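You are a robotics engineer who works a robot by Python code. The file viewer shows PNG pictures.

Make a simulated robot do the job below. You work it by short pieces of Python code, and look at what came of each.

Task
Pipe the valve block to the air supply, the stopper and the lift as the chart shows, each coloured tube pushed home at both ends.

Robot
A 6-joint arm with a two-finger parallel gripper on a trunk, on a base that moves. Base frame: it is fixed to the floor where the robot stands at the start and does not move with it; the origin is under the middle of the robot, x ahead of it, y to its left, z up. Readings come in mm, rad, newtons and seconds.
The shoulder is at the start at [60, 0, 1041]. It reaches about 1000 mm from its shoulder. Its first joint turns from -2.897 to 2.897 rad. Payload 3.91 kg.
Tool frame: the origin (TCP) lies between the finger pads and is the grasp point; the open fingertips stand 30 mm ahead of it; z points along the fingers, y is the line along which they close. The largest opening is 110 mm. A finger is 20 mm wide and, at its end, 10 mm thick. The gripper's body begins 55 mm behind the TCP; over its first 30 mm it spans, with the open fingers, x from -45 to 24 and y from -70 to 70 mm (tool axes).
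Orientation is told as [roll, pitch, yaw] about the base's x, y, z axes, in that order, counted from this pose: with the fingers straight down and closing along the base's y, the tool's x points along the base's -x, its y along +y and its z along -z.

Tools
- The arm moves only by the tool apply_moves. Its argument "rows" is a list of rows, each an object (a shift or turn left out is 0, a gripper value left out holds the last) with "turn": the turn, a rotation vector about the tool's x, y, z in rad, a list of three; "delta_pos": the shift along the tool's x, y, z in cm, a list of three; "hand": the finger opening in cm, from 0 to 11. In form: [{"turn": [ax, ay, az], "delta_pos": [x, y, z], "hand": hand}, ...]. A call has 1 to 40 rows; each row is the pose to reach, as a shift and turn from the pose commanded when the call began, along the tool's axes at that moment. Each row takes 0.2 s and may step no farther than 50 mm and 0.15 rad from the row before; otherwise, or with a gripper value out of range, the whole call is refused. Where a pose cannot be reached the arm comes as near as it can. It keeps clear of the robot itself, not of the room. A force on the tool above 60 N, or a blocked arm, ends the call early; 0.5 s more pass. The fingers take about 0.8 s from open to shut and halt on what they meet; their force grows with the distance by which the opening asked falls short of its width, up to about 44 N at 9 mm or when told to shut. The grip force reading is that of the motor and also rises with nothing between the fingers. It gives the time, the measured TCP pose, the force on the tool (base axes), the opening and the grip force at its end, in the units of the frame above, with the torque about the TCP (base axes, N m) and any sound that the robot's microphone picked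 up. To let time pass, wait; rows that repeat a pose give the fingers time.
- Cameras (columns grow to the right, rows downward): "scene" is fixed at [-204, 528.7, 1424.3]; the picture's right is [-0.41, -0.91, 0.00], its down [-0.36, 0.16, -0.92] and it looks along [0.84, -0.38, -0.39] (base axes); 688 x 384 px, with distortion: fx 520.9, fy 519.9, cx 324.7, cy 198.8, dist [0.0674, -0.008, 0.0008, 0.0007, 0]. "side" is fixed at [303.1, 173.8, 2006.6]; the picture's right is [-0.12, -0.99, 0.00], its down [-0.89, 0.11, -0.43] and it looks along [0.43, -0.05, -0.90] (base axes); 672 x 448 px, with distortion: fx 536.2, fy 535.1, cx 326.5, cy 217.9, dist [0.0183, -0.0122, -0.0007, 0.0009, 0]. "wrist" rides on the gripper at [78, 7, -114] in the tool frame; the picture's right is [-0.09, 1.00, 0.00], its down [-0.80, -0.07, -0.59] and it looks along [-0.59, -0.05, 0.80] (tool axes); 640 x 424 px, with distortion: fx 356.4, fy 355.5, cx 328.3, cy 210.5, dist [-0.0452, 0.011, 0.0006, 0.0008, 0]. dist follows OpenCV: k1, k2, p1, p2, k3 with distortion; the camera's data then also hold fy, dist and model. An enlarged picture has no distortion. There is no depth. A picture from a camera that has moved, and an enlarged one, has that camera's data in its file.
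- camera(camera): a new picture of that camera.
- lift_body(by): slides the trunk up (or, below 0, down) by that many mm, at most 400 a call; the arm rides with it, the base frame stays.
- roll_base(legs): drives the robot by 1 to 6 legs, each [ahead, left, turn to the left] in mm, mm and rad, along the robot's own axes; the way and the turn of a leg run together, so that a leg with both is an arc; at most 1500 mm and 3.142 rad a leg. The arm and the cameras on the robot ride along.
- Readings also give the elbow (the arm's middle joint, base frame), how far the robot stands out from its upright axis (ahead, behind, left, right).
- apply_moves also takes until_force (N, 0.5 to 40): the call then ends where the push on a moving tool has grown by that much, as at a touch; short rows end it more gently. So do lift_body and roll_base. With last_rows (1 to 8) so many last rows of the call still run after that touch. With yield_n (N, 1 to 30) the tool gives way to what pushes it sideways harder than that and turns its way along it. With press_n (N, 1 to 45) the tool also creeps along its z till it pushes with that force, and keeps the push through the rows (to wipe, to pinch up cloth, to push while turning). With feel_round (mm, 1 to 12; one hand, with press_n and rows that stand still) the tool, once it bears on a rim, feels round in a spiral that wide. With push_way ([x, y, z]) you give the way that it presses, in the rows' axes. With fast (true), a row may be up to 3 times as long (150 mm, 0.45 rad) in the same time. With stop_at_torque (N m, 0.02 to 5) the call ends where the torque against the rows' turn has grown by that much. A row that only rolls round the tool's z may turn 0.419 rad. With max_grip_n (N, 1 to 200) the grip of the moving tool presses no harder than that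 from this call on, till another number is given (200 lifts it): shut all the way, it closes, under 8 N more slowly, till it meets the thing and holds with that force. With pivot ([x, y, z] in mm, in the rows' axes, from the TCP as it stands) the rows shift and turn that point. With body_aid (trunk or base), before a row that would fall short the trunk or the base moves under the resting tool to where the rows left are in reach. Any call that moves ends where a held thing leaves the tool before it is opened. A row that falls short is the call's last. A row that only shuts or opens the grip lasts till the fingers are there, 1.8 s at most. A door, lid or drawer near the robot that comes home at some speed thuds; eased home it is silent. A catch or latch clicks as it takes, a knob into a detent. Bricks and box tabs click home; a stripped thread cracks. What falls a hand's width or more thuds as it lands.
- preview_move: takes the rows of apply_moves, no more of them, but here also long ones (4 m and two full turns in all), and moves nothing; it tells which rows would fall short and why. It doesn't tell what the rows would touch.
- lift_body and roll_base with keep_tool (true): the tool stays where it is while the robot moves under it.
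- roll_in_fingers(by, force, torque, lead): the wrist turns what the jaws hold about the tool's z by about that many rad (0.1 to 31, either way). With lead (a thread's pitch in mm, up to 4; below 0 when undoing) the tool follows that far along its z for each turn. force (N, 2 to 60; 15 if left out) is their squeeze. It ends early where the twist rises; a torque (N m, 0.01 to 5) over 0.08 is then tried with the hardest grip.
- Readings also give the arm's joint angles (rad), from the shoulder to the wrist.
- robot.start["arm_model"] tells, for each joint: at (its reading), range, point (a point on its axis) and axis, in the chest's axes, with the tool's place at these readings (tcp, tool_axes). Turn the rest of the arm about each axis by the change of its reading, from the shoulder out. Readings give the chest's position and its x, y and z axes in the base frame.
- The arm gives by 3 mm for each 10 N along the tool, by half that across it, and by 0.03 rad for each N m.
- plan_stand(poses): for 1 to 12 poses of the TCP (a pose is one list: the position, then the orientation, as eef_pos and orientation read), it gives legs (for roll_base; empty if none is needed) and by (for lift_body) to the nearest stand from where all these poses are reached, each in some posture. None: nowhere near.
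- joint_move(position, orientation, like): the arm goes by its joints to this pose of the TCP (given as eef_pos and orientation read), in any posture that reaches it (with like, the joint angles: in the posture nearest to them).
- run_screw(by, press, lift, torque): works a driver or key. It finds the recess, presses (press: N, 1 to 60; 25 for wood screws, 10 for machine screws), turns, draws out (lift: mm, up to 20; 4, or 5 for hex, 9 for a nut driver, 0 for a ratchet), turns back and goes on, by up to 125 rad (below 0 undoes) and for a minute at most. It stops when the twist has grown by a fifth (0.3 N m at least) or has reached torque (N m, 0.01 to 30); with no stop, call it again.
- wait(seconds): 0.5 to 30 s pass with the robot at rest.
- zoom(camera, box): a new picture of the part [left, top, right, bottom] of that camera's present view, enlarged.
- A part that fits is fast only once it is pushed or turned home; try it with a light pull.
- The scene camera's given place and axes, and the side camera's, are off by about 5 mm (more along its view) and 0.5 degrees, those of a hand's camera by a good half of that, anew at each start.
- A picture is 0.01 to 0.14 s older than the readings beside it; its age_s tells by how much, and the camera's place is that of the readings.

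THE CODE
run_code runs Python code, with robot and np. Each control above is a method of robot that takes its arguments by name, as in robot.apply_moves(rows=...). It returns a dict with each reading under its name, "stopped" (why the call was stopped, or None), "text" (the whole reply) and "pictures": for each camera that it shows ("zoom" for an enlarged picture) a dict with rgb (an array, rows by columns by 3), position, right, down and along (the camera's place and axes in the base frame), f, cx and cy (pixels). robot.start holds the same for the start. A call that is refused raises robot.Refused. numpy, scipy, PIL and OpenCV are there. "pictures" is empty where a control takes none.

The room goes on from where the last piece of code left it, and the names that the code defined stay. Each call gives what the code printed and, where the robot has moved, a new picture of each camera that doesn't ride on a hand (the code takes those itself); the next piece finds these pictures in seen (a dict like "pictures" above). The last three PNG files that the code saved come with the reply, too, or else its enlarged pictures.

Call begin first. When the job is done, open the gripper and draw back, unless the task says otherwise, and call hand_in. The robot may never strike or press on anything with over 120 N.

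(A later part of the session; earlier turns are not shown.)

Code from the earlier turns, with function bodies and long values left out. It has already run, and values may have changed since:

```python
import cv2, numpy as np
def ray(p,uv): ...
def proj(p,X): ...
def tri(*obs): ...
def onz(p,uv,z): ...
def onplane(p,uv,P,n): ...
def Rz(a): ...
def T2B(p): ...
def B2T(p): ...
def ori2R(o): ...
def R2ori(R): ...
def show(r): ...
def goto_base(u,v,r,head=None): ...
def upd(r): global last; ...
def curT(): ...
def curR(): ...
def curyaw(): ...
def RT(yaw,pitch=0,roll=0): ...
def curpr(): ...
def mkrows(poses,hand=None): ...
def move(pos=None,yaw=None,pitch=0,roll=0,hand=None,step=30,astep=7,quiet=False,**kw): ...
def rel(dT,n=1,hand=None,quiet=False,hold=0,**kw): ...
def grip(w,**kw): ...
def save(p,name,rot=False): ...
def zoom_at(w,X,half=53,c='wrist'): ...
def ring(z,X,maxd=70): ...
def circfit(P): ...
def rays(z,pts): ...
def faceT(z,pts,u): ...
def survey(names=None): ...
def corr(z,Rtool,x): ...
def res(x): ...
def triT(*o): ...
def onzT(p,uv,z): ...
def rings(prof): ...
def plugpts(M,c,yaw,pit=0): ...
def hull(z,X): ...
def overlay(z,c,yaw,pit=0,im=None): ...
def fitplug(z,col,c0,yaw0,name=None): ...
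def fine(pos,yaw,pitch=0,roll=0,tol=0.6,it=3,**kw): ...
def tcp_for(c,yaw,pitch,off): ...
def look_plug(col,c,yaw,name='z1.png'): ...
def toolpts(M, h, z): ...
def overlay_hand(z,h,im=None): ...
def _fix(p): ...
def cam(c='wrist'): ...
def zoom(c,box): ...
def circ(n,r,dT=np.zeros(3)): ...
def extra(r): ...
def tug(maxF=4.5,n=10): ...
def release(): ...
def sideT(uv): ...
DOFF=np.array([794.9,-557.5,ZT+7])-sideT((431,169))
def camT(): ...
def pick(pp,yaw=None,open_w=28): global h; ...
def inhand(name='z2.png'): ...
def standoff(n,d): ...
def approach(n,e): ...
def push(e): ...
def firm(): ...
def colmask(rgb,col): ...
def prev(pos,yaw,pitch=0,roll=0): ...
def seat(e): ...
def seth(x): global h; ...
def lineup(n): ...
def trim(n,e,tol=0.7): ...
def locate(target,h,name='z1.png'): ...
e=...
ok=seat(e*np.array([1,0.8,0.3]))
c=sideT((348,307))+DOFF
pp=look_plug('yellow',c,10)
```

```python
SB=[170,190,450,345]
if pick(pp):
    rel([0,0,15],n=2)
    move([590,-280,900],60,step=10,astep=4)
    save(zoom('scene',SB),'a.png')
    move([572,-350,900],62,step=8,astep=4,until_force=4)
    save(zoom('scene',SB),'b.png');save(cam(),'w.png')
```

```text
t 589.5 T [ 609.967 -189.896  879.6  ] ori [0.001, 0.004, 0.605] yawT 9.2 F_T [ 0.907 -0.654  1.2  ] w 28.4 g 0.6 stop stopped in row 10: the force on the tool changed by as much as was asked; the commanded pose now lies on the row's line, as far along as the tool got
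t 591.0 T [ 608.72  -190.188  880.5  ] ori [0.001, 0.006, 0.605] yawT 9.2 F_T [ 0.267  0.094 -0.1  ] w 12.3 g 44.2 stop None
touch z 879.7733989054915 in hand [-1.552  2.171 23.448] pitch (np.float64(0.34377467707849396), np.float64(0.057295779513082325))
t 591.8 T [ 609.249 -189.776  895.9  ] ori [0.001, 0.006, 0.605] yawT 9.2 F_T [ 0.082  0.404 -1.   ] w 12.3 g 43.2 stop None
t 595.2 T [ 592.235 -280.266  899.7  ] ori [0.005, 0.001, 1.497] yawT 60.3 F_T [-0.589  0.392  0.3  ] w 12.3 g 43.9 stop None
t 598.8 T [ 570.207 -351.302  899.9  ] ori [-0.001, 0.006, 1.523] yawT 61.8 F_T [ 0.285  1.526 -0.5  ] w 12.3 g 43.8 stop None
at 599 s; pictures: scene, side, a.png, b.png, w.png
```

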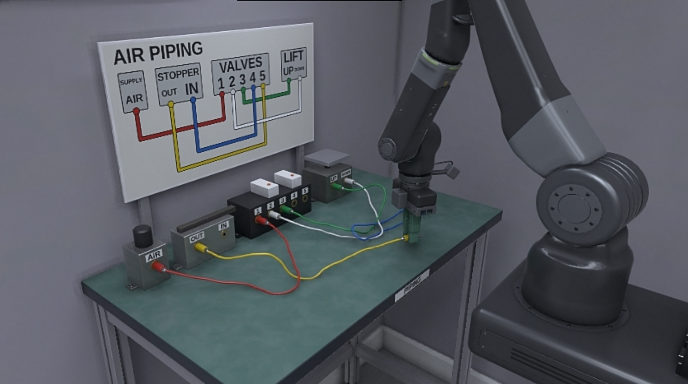

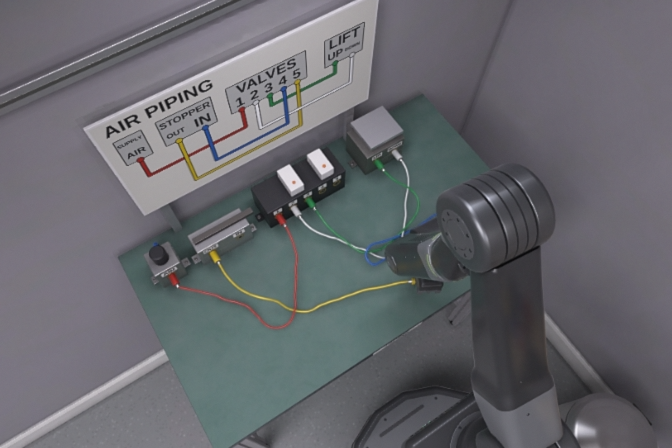

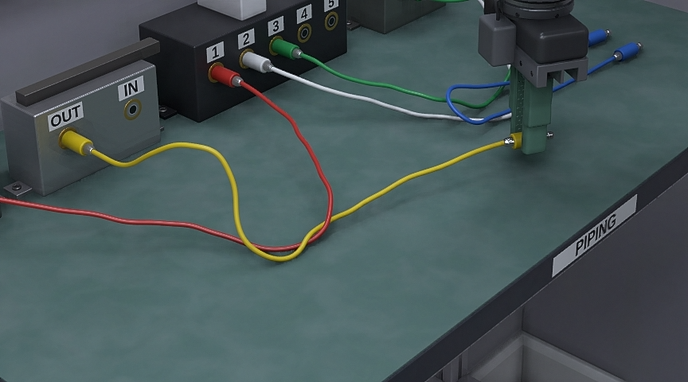

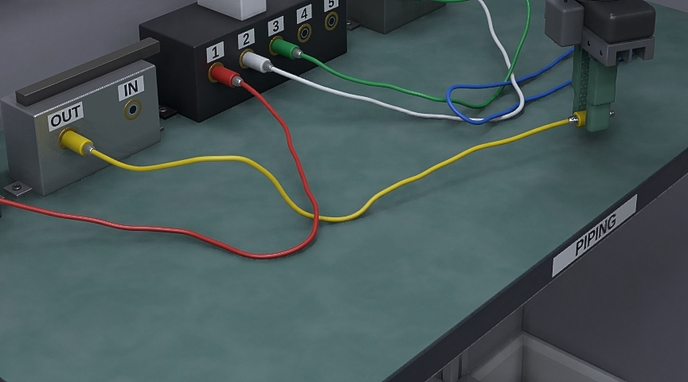

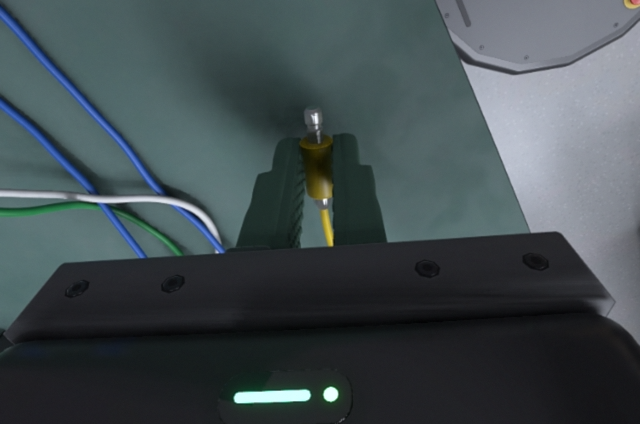

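```python
move([580,-345,888],62,step=6)
r=rel([0,0,-8],n=8,until_force=3)
grip(24)
upd(robot.wait(seconds=1.5));save(cam(),'a.png')
rel([0,0,25],n=5)
upd(robot.wait(seconds=1));
w=cam();save(w,'b.png')
rel([0,0,40],n=3)
pp=look_plug('yellow',[580,-345],62)
```

```text
t 599.9 T [ 579.519 -344.554  888.3  ] ori [0.0, -0.005, 1.53] yawT 62.2 F_T [-0.447 -0.008 -1.   ] w 12.3 g 43.9 stop None
t 601.7 T [ 579.601 -344.15   880.7  ] ori [0.0, -0.005, 1.53] yawT 62.2 F_T [-0.572 -0.503  0.2  ] w 12.3 g 44.2 stop None
t 602.7 T [ 580.075 -343.157  880.9  ] ori [0.002, -0.005, 1.53] yawT 62.2 F_T [-0.537  0.035 -0.1  ] w 23.8 g 0.1 stop None
t 605.6 T [ 580.762 -344.039  906.2  ] ori [0.002, -0.005, 1.53] yawT 62.2 F_T [ 0.137 -0.176 -0.5  ] w 23.8 g 0.0 stop None
t 607.8 T [ 578.647 -343.363  944.7  ] ori [0.002, -0.005, 1.53] yawT 62.2 F_T [-0.675  0.211  0.7  ] w 23.8 g 0.0 stop None
yellow u 582.2 v -341.6 yaw 56.7 shrink 0.11 med 0.16
at 608 s; pictures: scene, side, b.png, w.png, z1.png
```

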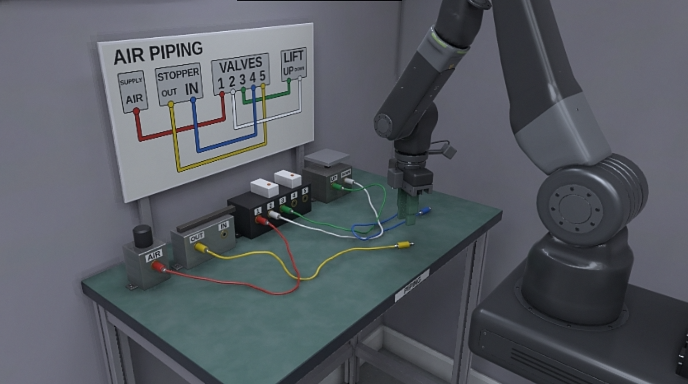

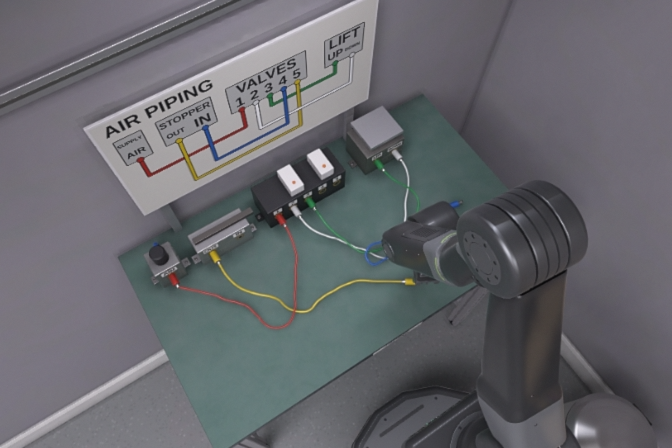

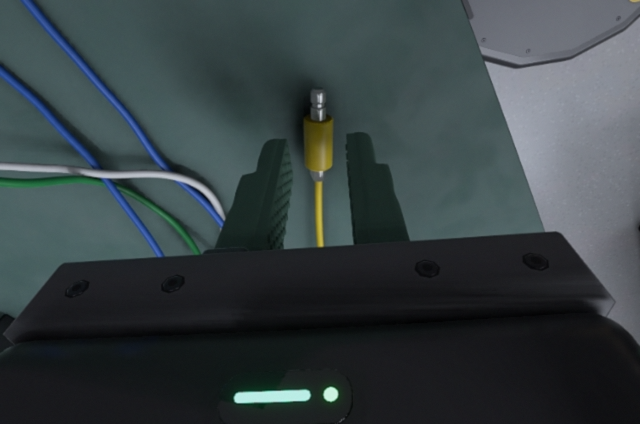

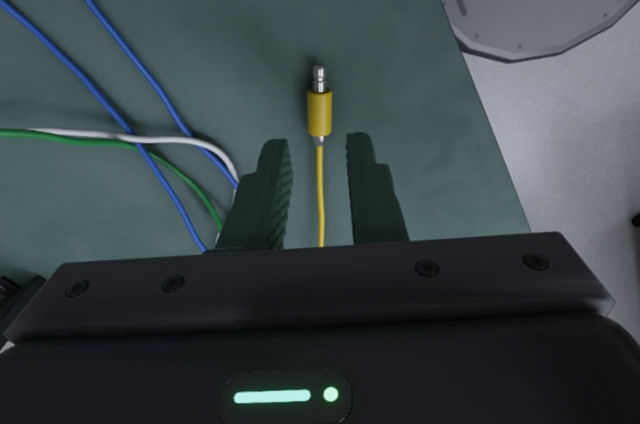

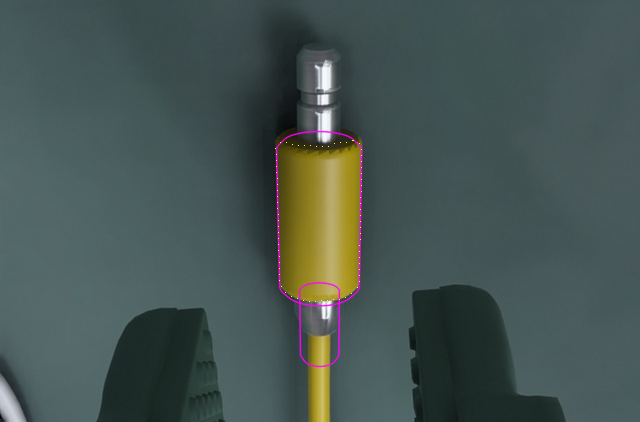

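```python
rel([0,0,40],n=2,quiet=True)
move([pp[0],pp[1],985],pp[2]-180)
move([pp[0],pp[1],935],pp[2]-180,hand=28)
pp=look_plug('yellow',pp,pp[2]-180)
SB=[170,170,450,325]
if pick(pp):
    rel([0,0,50],n=4);inhand()
    move([690,-370,1000],-65,step=10,astep=4)
    save(zoom('scene',SB),'a.png')
    move([790,-330,985],0,step=10,astep=4)
    save(zoom('scene',SB),'b.png')
```

```text
t 615.8 T [ 582.127 -340.48   985.2  ] ori [-0.003, 0.0, -1.705] yawT -123.2 F_T [-0.176 -0.137  0.   ] w 23.8 g 0.1 stop None
t 616.6 T [ 582.913 -341.852  934.3  ] ori [0.003, -0.003, -1.707] yawT -123.3 F_T [ 0.812 -0.387 -0.2  ] w 28.2 g 0.0 stop None
yellow u 581.5 v -343.2 yaw -123.3 shrink 0.13 med 0.14
t 622.3 T [ 582.287 -339.448  880.5  ] ori [0.003, -0.003, -1.705] yawT -123.2 F_T [-0.503  0.572 -0.4  ] w 28.2 g 0.0 stop stopped in row 9: the force on the tool changed by as much as was asked; the commanded pose now lies on the row's line, as far along as the tool got
t 623.8 T [ 582.158 -339.719  880.9  ] ori [0.005, 0.006, -1.705] yawT -123.2 F_T [ 0.941 -0.117  0.2  ] w 12.2 g 44.1 stop None
touch z 880.4408785818911 in hand [-1.804 -0.227 23.495] pitch (np.float64(0.34377467707849396), np.float64(0.2864788975654116))
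t 625.1 T [ 583.102 -342.385  932.   ] ori [0.005, 0.006, -1.705] yawT -123.2 F_T [ 0.361 -0.172 -0.1  ] w 12.2 g 43.5 stop None
t 628.8 T [ 689.46  -368.408  998.   ] ori [-0.007, 0.005, -0.693] yawT -65.2 F_T [ 0.537 -0.035 -0.4  ] w 12.2 g 43.9 stop None
t 633.0 T [ 790.424 -330.48   986.4  ] ori [-0.003, -0.001, 0.453] yawT 0.5 F_T [-0.937 -0.107 -0.4  ] w 12.2 g 43.9 stop None
at 633 s; pictures: scene, side, z2.png, a.png, b.png
```

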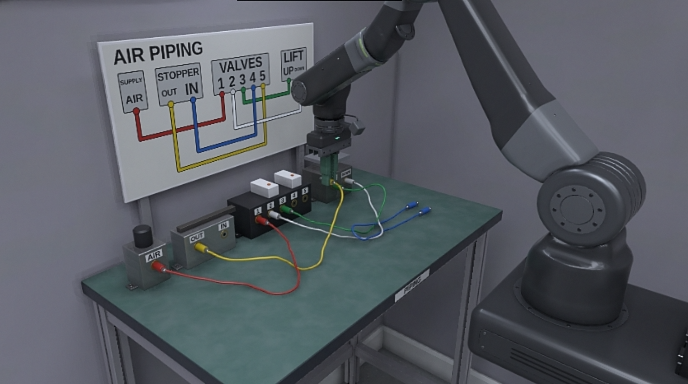

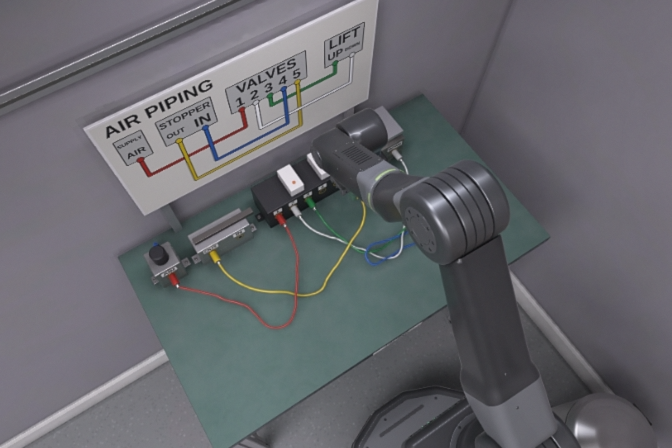

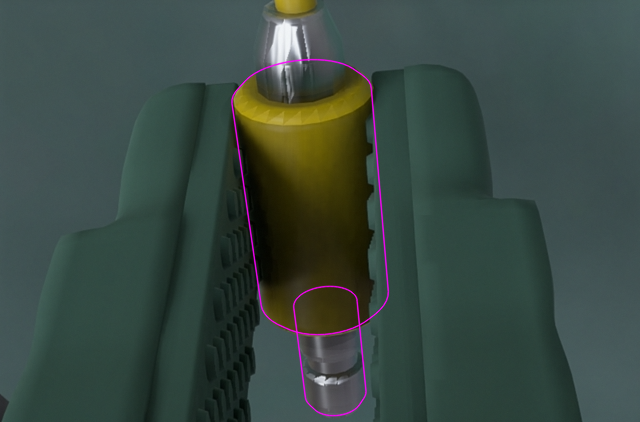

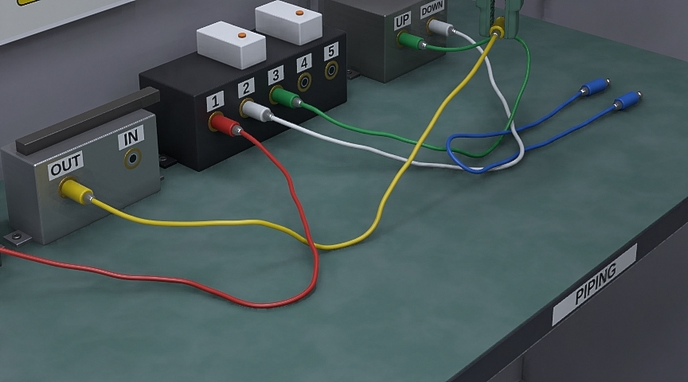

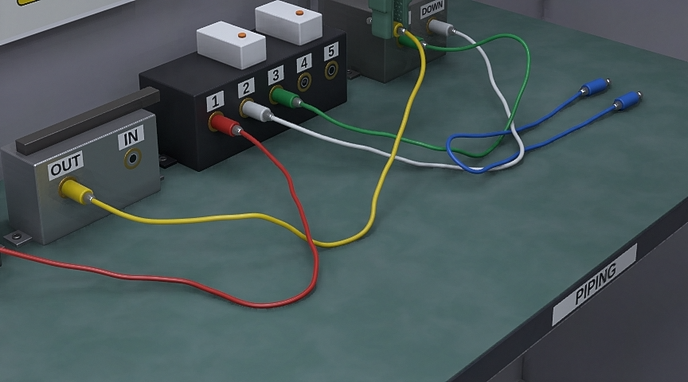

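```python
seth(-1.8)
e=lineup('5')
if e is not None: e=trim('5',e)
```

```text
t 635.6 T [ 816.265 -327.405  943.5  ] ori [-0.003, -0.001, 0.441] yawT -0.2 F_T [ 0.933  0.33  -0.6  ] w 12.2 g 44.0 stop None
t 637.3 T [ 824.842 -326.843  919.2  ] ori [-0.003, -0.001, 0.441] yawT -0.2 F_T [-0.176 -0.137  0.2  ] w 12.2 g 43.6 stop None
rings ['4'] d [ 0.8  -0.75  0.  ] [ 0.463 -0.796  0.38 ] n 270 tip->hole [14.024 -0.598 -0.934] tool ori [-0.084 -0.083 -0.143]
rings ['4'] d [0.8  1.75 1.25] [ 2.051  1.515 -0.167] n 313 tip->hole [4.179 0.274 1.185] tool ori [-0.047 -0.104 -0.133]
rings ['4'] d [ 0.8   0.25 -1.  ] [ 0.577  0.379 -0.579] n 306 tip->hole [ 3.924  0.093 -0.453] tool ori [-0.088 -0.116 -0.195]
at 640 s; pictures: scene, side, a.png, z1.png
```

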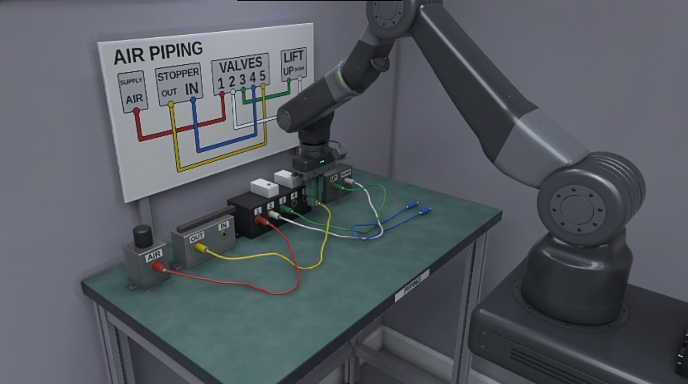

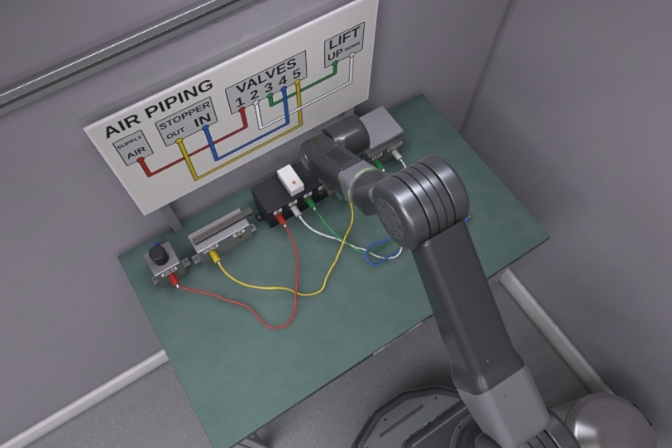

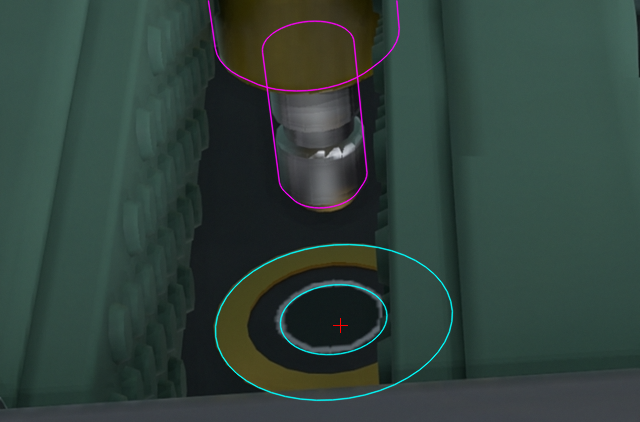

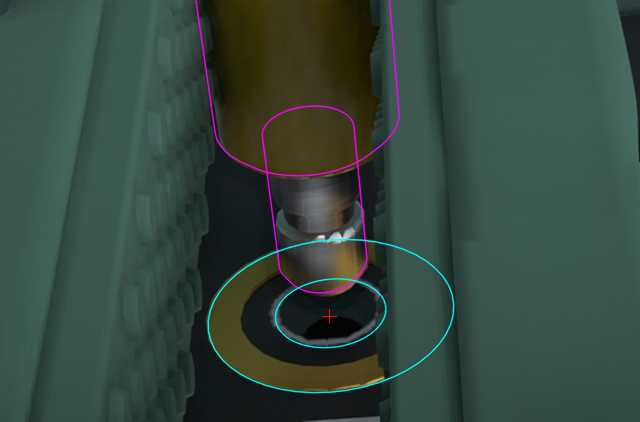

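```python
ok=seat(e*np.array([1,0.5,0.5]))
if ok:
    move([790,-320,1030],0)
    move([700,-50,1100],0)
    save(zoom('side',[320,150,490,285]),'a.png')
    save(zoom('scene',[300,165,450,265]),'b.png')
```

```text
0 -1.0 [ 838.994 -327.988  918.334] [0.547 0.194 0.43 ] [-0.022 -0.     0.   ] None []
1 1.0 [ 839.752 -328.248  918.871] [-0.564 -0.485 -0.17 ] [-0.013 -0.005 -0.01 ] None []
2 3.0 [ 842.434 -328.246  918.685] [-2.025 -0.042  0.76 ] [-0.041  0.053 -0.03 ] None []
3 5.0 [ 842.226 -327.745  919.621] [-3.888 -1.369  0.77 ] [-0.041  0.053 -0.06 ] None []
4 7.0 [ 845.994 -328.882  919.732] [-2.789 -1.573  1.85 ] [-0.031  0.004 -0.08 ] None []
5 9.0 [ 846.088 -327.718  919.487] [-5.288 -0.17   0.29 ] [ 0.025  0.099 -0.03 ] None []
6 11.0 [ 847.432 -327.783  919.158] [-8.608 -1.113  2.61 ] [-0.024  0.089 -0.03 ] None []
7 13.0 [ 848.005 -327.386  919.197] [-10.774  -0.312   1.2  ] [ 0.013  0.26  -0.02 ] None []
8 15.0 [ 851.048 -327.618  919.327] [-9.136  0.868  2.91 ] [0.02  0.135 0.04 ] None ['heard: snap']
9 17.0 [ 851.754 -328.423  920.582] [-10.612  -0.112   1.62 ] [-0.017  0.196  0.02 ] None []
 firm [ 851.746 -328.397  920.589] [-12.412  -0.982   1.33 ] []
 firm [ 852.256 -328.268  919.097] [-15.671  -0.569   2.01 ] []
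 tug 0 [ 852.196 -328.342  919.034] [-12.537  -0.734   1.73 ] []
 tug 1 [ 852.667 -327.874  919.528] [-11.05    0.318   1.37 ] []
 tug 2 [ 852.646 -327.867  919.54 ] [-9.206 -0.672  1.34 ] []
 tug 3 [ 852.489 -328.533  920.739] [-5.312 -1.544  0.38 ] []
 tug 4 [ 852.4   -328.496  920.715] [-3.061 -0.169 -0.13 ] []
 tug 5 [ 852.503 -327.547  919.393] [ 0.511 -0.787 -1.17 ] []
 tug 6 [ 853.254 -327.524  919.612] [ 3.573 -1.615 -1.62 ] []
 tug 7 [ 853.237 -327.532  919.578] [ 6.029 -0.715 -2.24 ] []
t 659.6 T [ 851.863 -327.101  919.8  ] ori [-0.002, 0.0, 0.442] yawT -0.2 F_T [-1.926  0.143  0.3  ] w 12.2 g 43.6 stop None
t 660.8 T [ 853.256 -327.433  920.1  ] ori [-0.002, 0.0, 0.442] yawT -0.2 F_T [ 0.108  1.389 -0.2  ] w 25.6 g 0.2 stop None
t 662.7 T [ 843.351 -326.365  970.   ] ori [-0.002, 0.0, 0.442] yawT -0.2 F_T [ 0.537 -0.035 -0.3  ] w 25.6 g 0.0 stop None
t 664.2 T [ 789.63  -321.459 1029.6  ] ori [-0.002, 0.0, 0.442] yawT -0.2 F_T [ 1.153  0.558 -0.7  ] w 25.6 g 0.1 stop None
t 667.4 T [ 699.324  -49.709 1101.9  ] ori [0.004, 0.0, 0.444] yawT -0.1 F_T [-0.455  0.439 -0.3  ] w 25.6 g 0.0 stop None
at 667 s; pictures: scene, side, w.png, a.png, b.png
```

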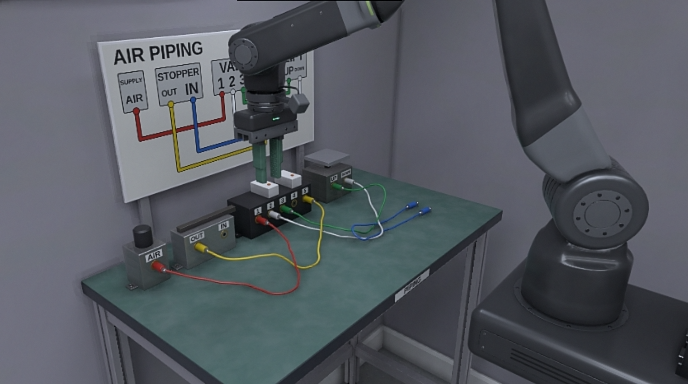

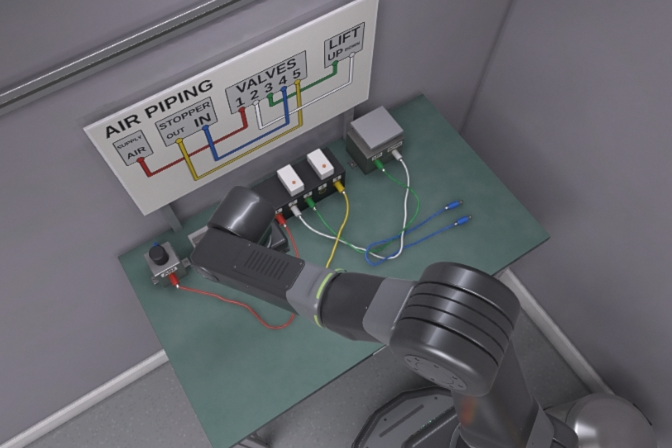

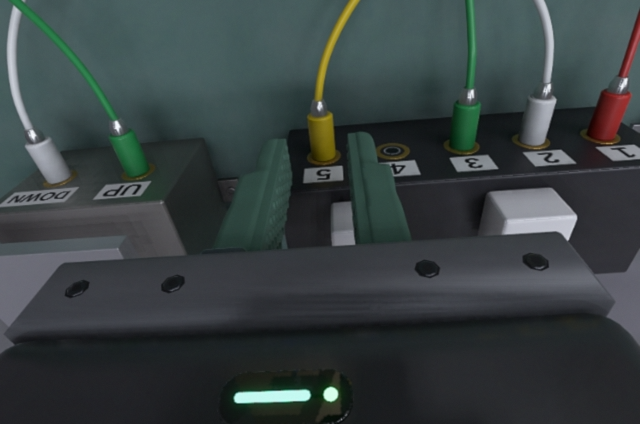

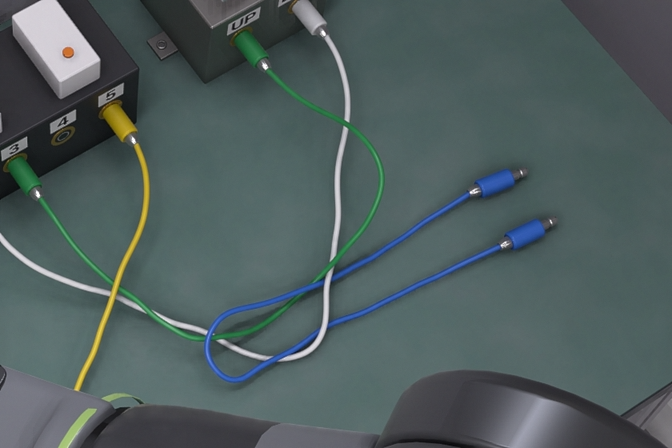

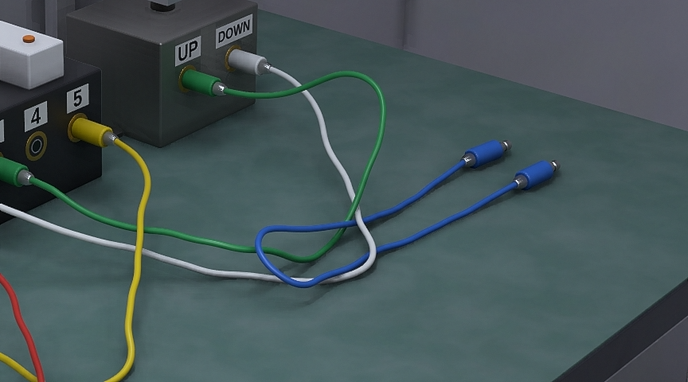

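```python
c=sideT((463,221))+DOFF;print(c)
move([660,-400,1080],-60,step=35)
move([c[0],c[1],1000],-90,step=30)
move([c[0],c[1],935],-90,hand=28)
pp=look_plug('blue',c,-90)
```

```text
[ 639.975 -534.441  857.3  ]
t 670.5 T [ 661.608 -402.876 1079.6  ] ori [0.005, -0.002, -0.602] yawT -60.0 F_T [-0.215 -0.451  0.5  ] w 25.6 g 0.0 stop None
t 673.3 T [ 638.632 -531.183  999.   ] ori [-0.003, 0.001, -1.121] yawT -89.7 F_T [ 0.447  0.008 -0.5  ] w 25.6 g 0.0 stop None
t 674.4 T [ 640.719 -535.17   936.2  ] ori [-0.001, -0.004, -1.131] yawT -90.3 F_T [-0.537  0.035 -0.6  ] w 27.9 g 0.1 stop None
blue u 640.6 v -537.6 yaw -95.6 shrink -0.02 med 0.14
at 674 s; pictures: scene, side, w.png, z1.png
```

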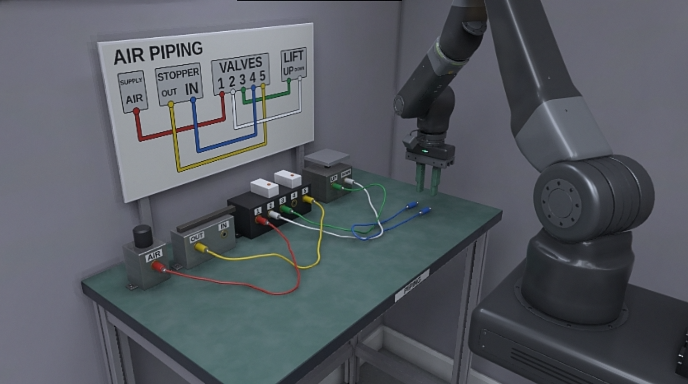

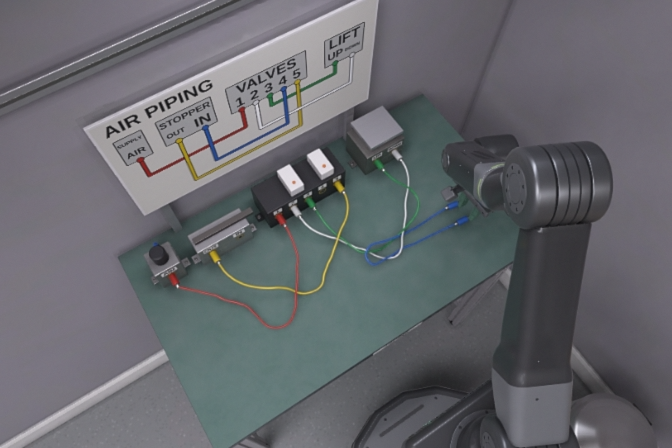

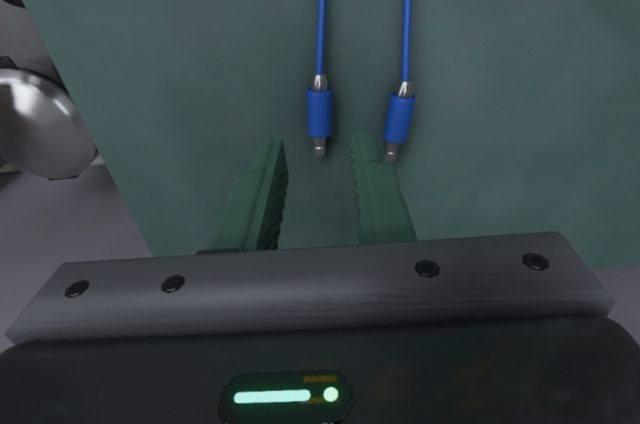

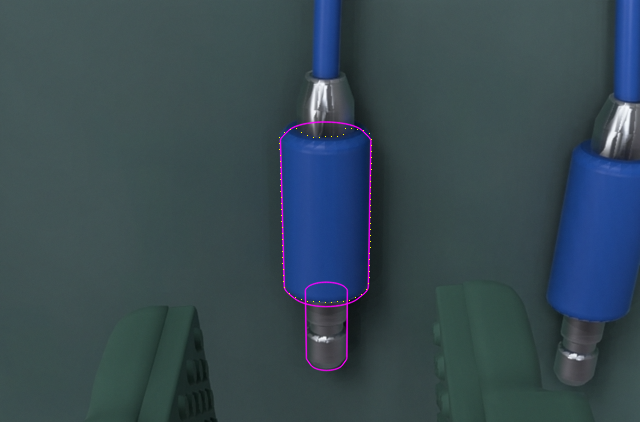

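```python
SB=[310,140,520,280]
if pick(pp,open_w=26):
    rel([0,0,25],n=3)
    move([610,-650,940],-100,step=10,until_force=3)
    save(zoom('scene',SB),'a.png')
    move([580,-730,1020],-100,step=10,until_force=3)
    save(zoom('scene',SB),'b.png')
    move([580,-730,1110],-100,step=10,until_force=3)
    save(zoom('scene',SB),'c.png')
```

```text
t 680.2 T [ 640.869 -536.017  879.9  ] ori [0.004, 0.004, -1.218] yawT -95.3 F_T [0.533 0.189 0.   ] w 26.3 g 0.0 stop stopped in row 10: the force on the tool changed by as much as was asked; the commanded pose now lies on the row's line, as far along as the tool got
t 681.7 T [ 641.006 -536.193  880.1  ] ori [0.002, 0.006, -1.218] yawT -95.3 F_T [0.392 0.589 0.9  ] w 12.2 g 43.8 stop None
touch z 879.075176715778 in hand [-1.163 -0.775 21.588] pitch (np.float64(0.34377467707849396), np.float64(0.11459155902616465))
t 682.8 T [ 640.955 -535.837  905.6  ] ori [0.0, 0.005, -1.22] yawT -95.4 F_T [-0.262 -0.318  0.3  ] w 12.2 g 43.6 stop None
t 688.2 T [ 609.192 -648.652  940.6  ] ori [-0.002, -0.002, -1.299] yawT -99.9 F_T [ 0.047 -0.133 -0.4  ] w 12.2 g 43.6 stop None
t 693.3 T [ 579.453 -730.746 1018.6  ] ori [0.0, -0.002, -1.297] yawT -99.8 F_T [0.572 0.503 0.   ] w 12.2 g 44.1 stop None
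t 697.7 T [ 580.33  -729.835 1111.6  ] ori [-0.002, -0.003, -1.307] yawT -100.4 F_T [-0.722  0.344 -0.5  ] w 12.2 g 43.9 stop None
at 698 s; pictures: scene, side, a.png, b.png, c.png
```

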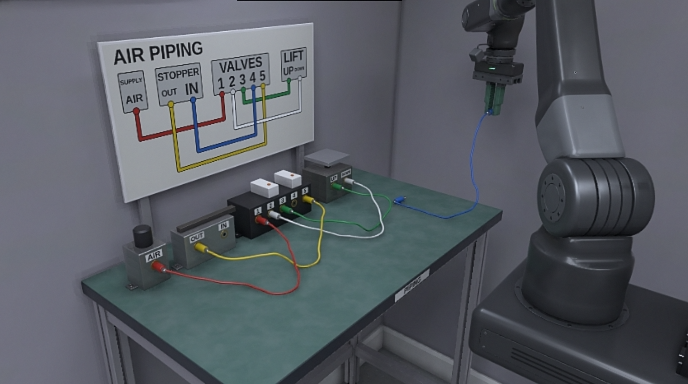

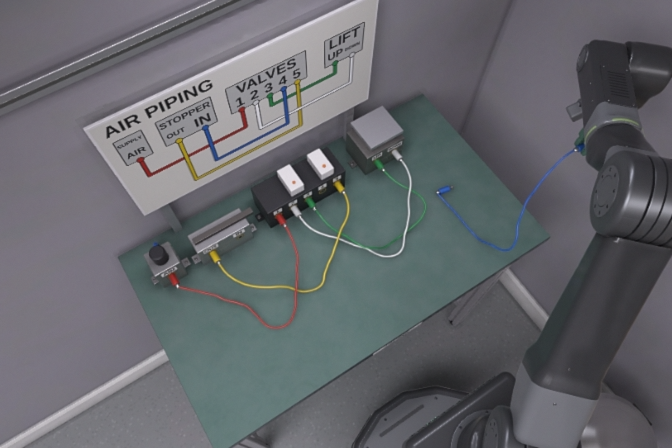

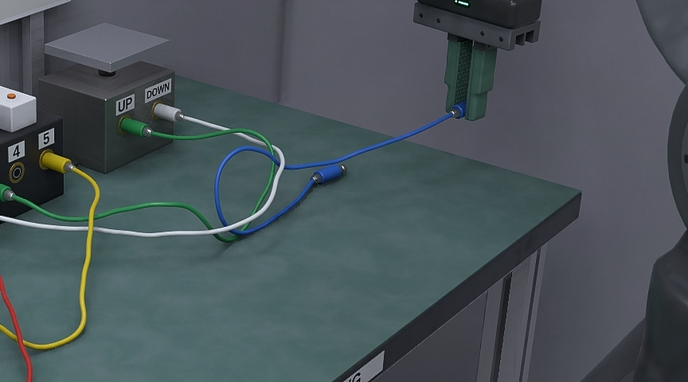

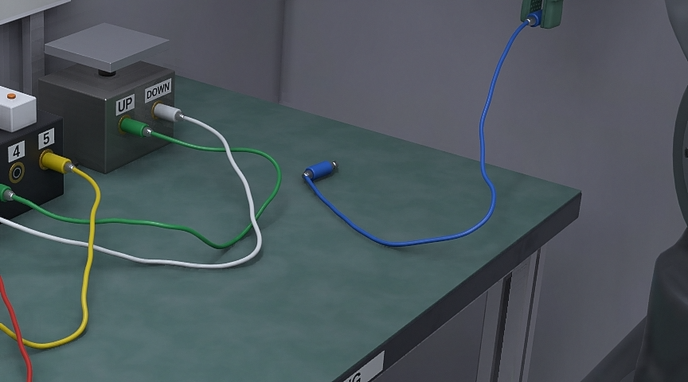

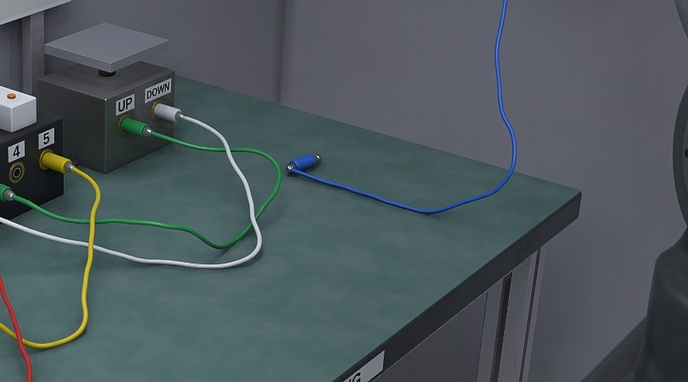

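```python
SB=[280,150,500,300]
move([620,-560,1200],-105,step=12)
move([600,-400,1150],-115,step=12)
save(zoom('scene',SB),'a.png')
move([580,-380,1000],-115,step=10)
save(zoom('scene',SB),'b.png')
move([575,-385,905],-115,step=8,until_force=4)
save(zoom('scene',SB),'c.png')
```

```text
t 701.8 T [ 618.372 -560.186 1200.6  ] ori [0.002, 0.006, -1.389] yawT -105.1 F_T [ 0.353  0.275 -0.6  ] w 12.2 g 43.9 stop None
t 706.5 T [ 600.714 -399.535 1148.4  ] ori [0.004, 0.003, -1.561] yawT -114.9 F_T [-0.008  0.447 -0.8  ] w 12.2 g 43.9 stop None
t 710.6 T [ 579.84  -381.047  999.8  ] ori [0.0, -0.005, -1.56] yawT -114.9 F_T [0.31  0.185 0.   ] w 12.2 g 43.9 stop None
t 715.1 T [ 574.799 -384.182  905.9  ] ori [0.003, 0.003, -1.561] yawT -114.9 F_T [ 0.008 -0.447 -0.2  ] w 12.2 g 44.6 stop None
at 715 s; pictures: scene, side, a.png, b.png, c.png
```

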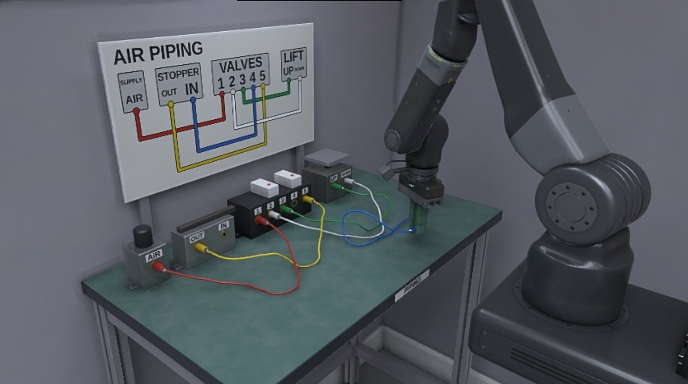

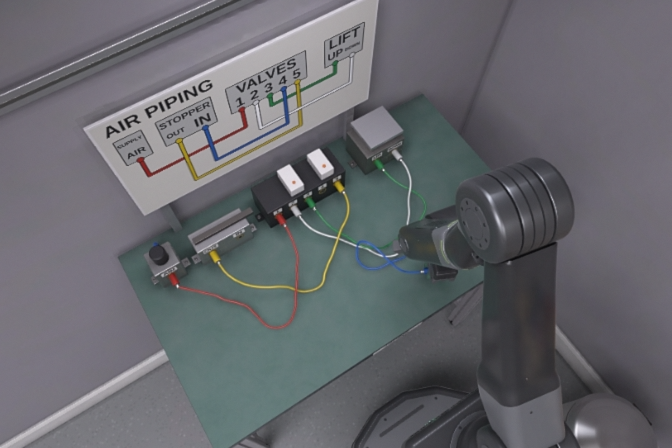

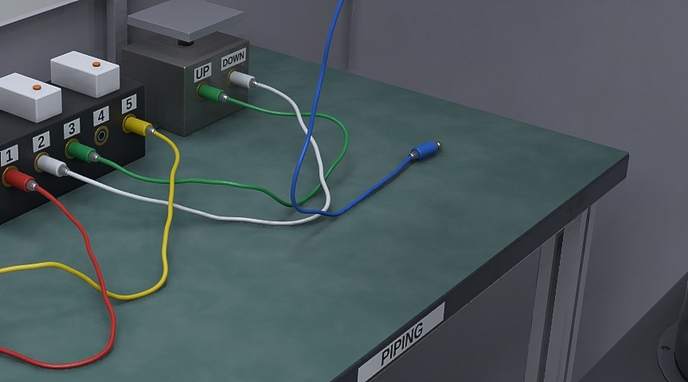

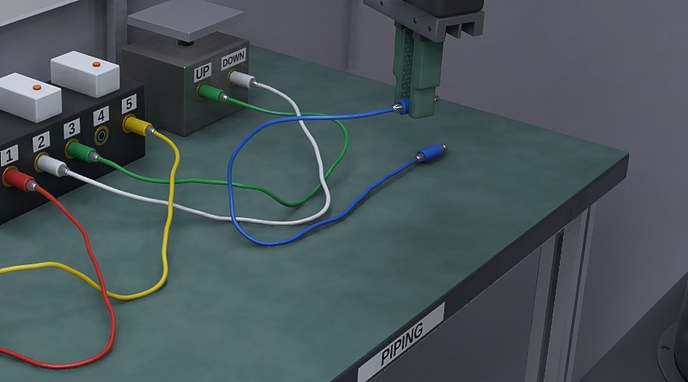

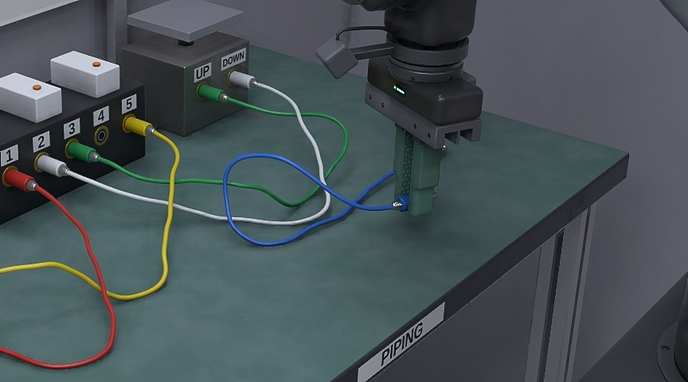

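```python
SB=[230,150,500,320]
move([600,-370,1100],-90,step=12,astep=4)
move([640,-200,1100],0,step=12,astep=4)
save(zoom('scene',SB),'a.png')
move([600,-60,1000],50,step=10,astep=4,until_force=3)
save(zoom('scene',SB),'b.png')
move([590,0,970],65,step=6,astep=4,until_force=3)
save(zoom('scene',SB),'c.png')
```

```text
t 719.3 T [ 602.68  -370.558 1100.3  ] ori [-0.004, -0.003, -1.129] yawT -90.2 F_T [-0.671 -0.012 -0.9  ] w 12.2 g 44.3 stop None
t 724.9 T [ 637.073 -199.501 1099.9  ] ori [0.006, 0.002, 0.447] yawT 0.1 F_T [-0.082 -0.404 -0.7  ] w 12.2 g 43.9 stop None
t 733.1 T [ 600.845  -60.128 1000.3  ] ori [-0.002, 0.002, 1.315] yawT 49.8 F_T [-0.804 -0.06   0.   ] w 12.2 g 44.0 stop None
t 736.6 T [589.409  -0.717 969.   ] ori [-0.003, 0.0, 1.575] yawT 64.7 F_T [ 1.479 -0.151 -0.5  ] w 12.2 g 44.1 stop None
at 737 s; pictures: scene, side, a.png, b.png, c.png
```

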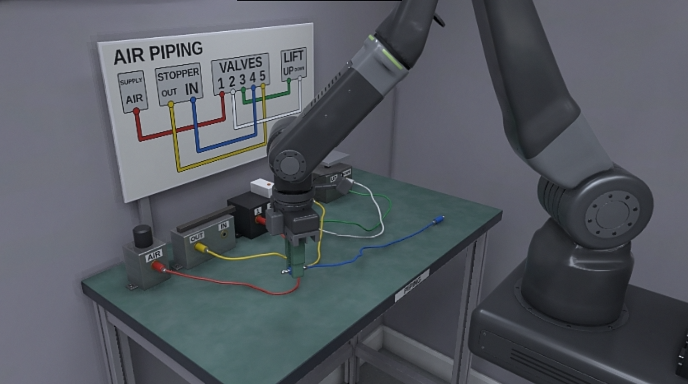

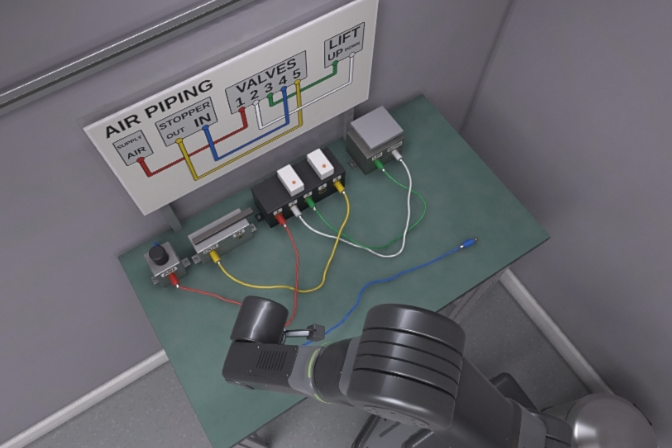

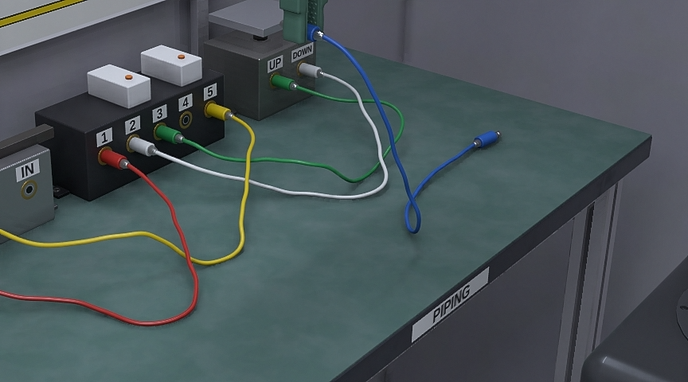

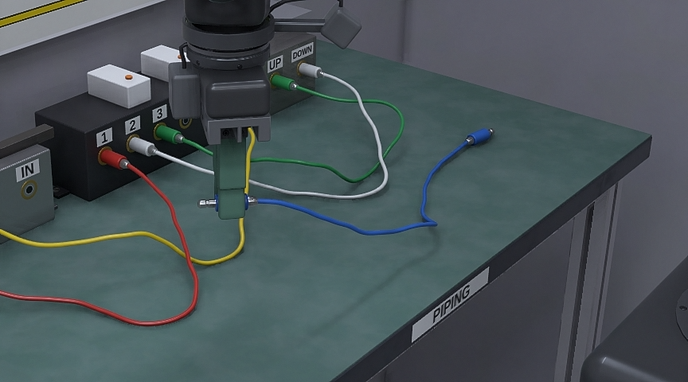

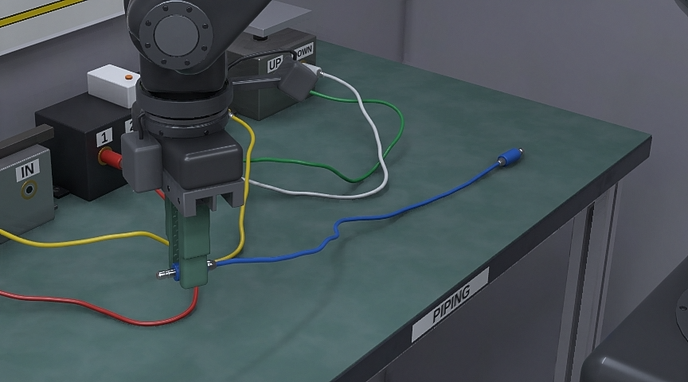

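```python
move([615,110,965],70,step=6,astep=4,until_force=3)
save(zoom('scene',SB),'a.png')
D2=cam('side');save(D2,'b.png')
```

```text
t 742.0 T [614.054 109.954 964.1  ] ori [-0.003, -0.002, 1.675] yawT 70.5 F_T [-0.976 -0.421  0.3  ] w 12.2 g 44.3 stop None
at 742 s; pictures: scene, side, a.png, b.png
```

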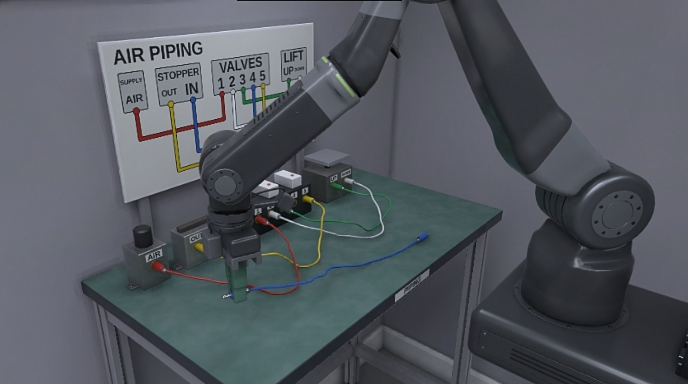

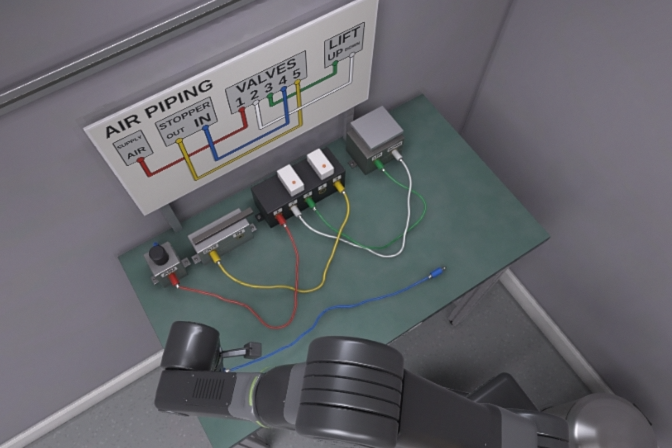

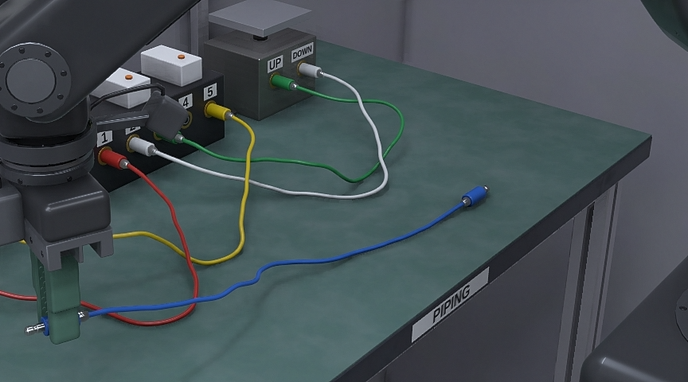

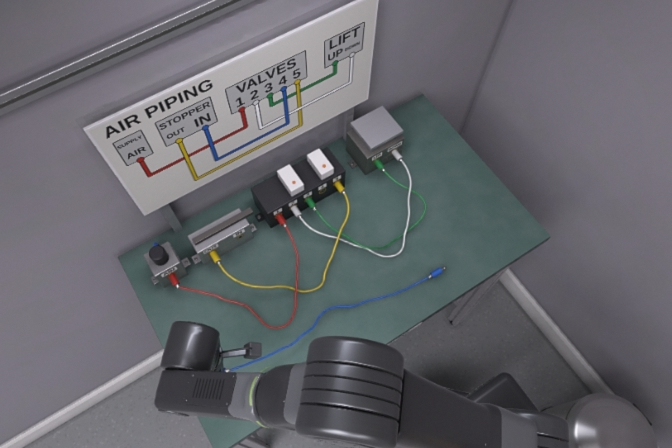

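```python
move([730,45,985],40,step=8,astep=3,until_force=3)
save(zoom('scene',SB),'a.png')
move([780,-10,985],10,step=8,astep=3,until_force=3)
save(zoom('scene',SB),'b.png')
h=[-1.2,0.85,23.4,0,0];inhand()
```

```text
t 747.9 T [730.843  44.942 984.7  ] ori [0.002, 0.006, 1.142] yawT 39.9 F_T [ 1.036 -0.383  0.6  ] w 12.2 g 43.6 stop None
t 751.5 T [780.813 -10.801 984.5  ] ori [0.002, -0.004, 0.619] yawT 10.0 F_T [-0.279  0.576  0.6  ] w 12.2 g 44.4 stop None
at 752 s; pictures: scene, side, a.png, b.png, z2.png
```

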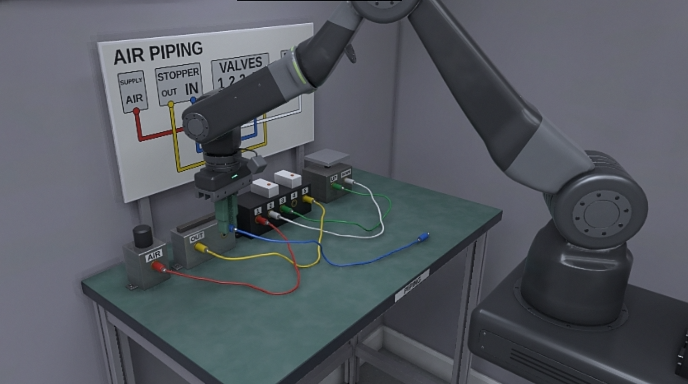

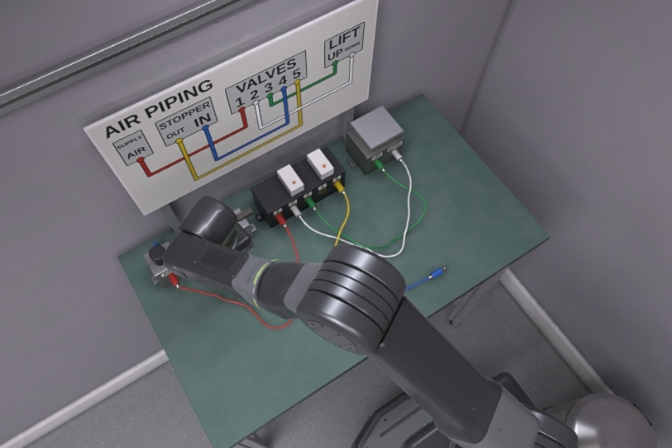

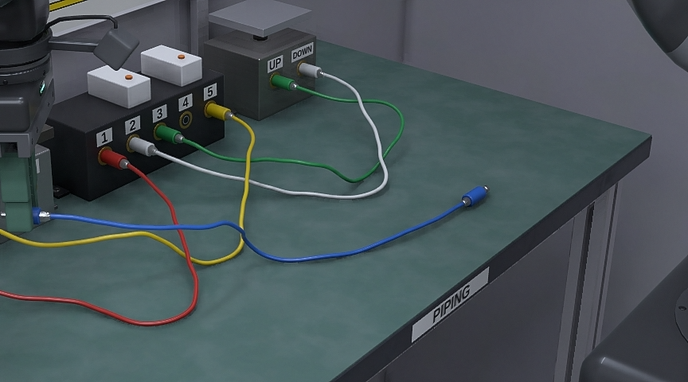

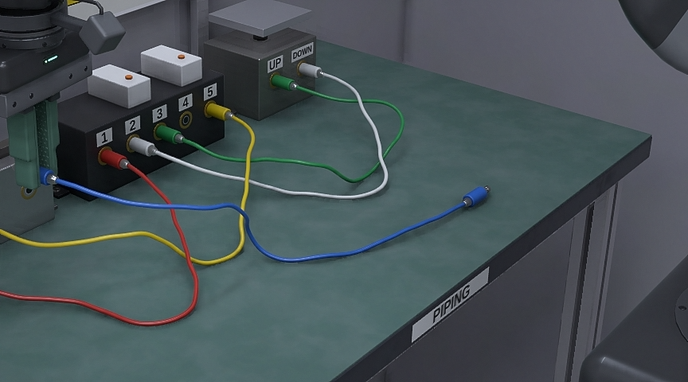

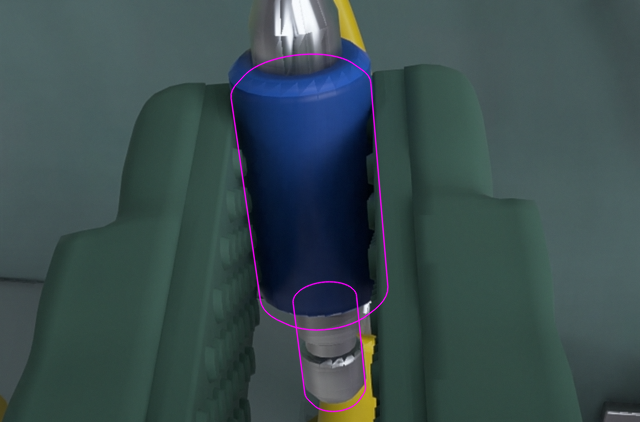

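```python
seth(0.7)
move([800,-67,975],0,step=8,astep=3,until_force=4)
e=lineup('IN')
if e is not None: e=trim('IN',e)
```

```text
t 754.5 T [798.461 -65.087 977.4  ] ori [-0.001, 0.002, 0.45] yawT 0.3 F_T [ 0.267  0.094 -0.7  ] w 12.2 g 43.9 stop None
t 756.7 T [818.352 -69.145 941.7  ] ori [-0.002, 0.006, 0.438] yawT -0.4 F_T [-0.503  0.572  0.4  ] w 12.2 g 44.3 stop None
t 758.3 T [829.011 -67.471 918.6  ] ori [-0.002, 0.006, 0.438] yawT -0.4 F_T [-0.215 -0.451 -0.1  ] w 12.2 g 44.6 stop None
rings [] d [0.8 1.  1. ] [1.713 0.794 0.188] n 361 tip->hole [13.166  0.33  -0.819] tool ori [-0.032  0.247 -0.201]
rings [] d [0.8 0.  0. ] [ 1.074  0.119 -0.179] n 296 tip->hole [ 3.593 -0.011  0.727] tool ori [ 0.006  0.197 -0.255]
rings [] d [0.8 0.  0. ] [ 1.027  0.125 -0.193] n 303 tip->hole [ 3.479 -0.12   0.796] tool ori [ 0.011  0.187 -0.248]
rings [] d [ 0.8   0.25 -0.5 ] [ 0.533  0.51  -0.083] n 282 tip->hole [ 3.436  0.398 -1.355] tool ori [ 0.053  0.206 -0.298]
rings [] d [ 0.8 -1.  -1. ] [ 0.228 -0.654 -0.11 ] n 292 tip->hole [ 4.057 -0.615 -0.356] tool ori [-0.025  0.337 -0.199]
at 761 s; pictures: scene, side, a.png, z1.png
```

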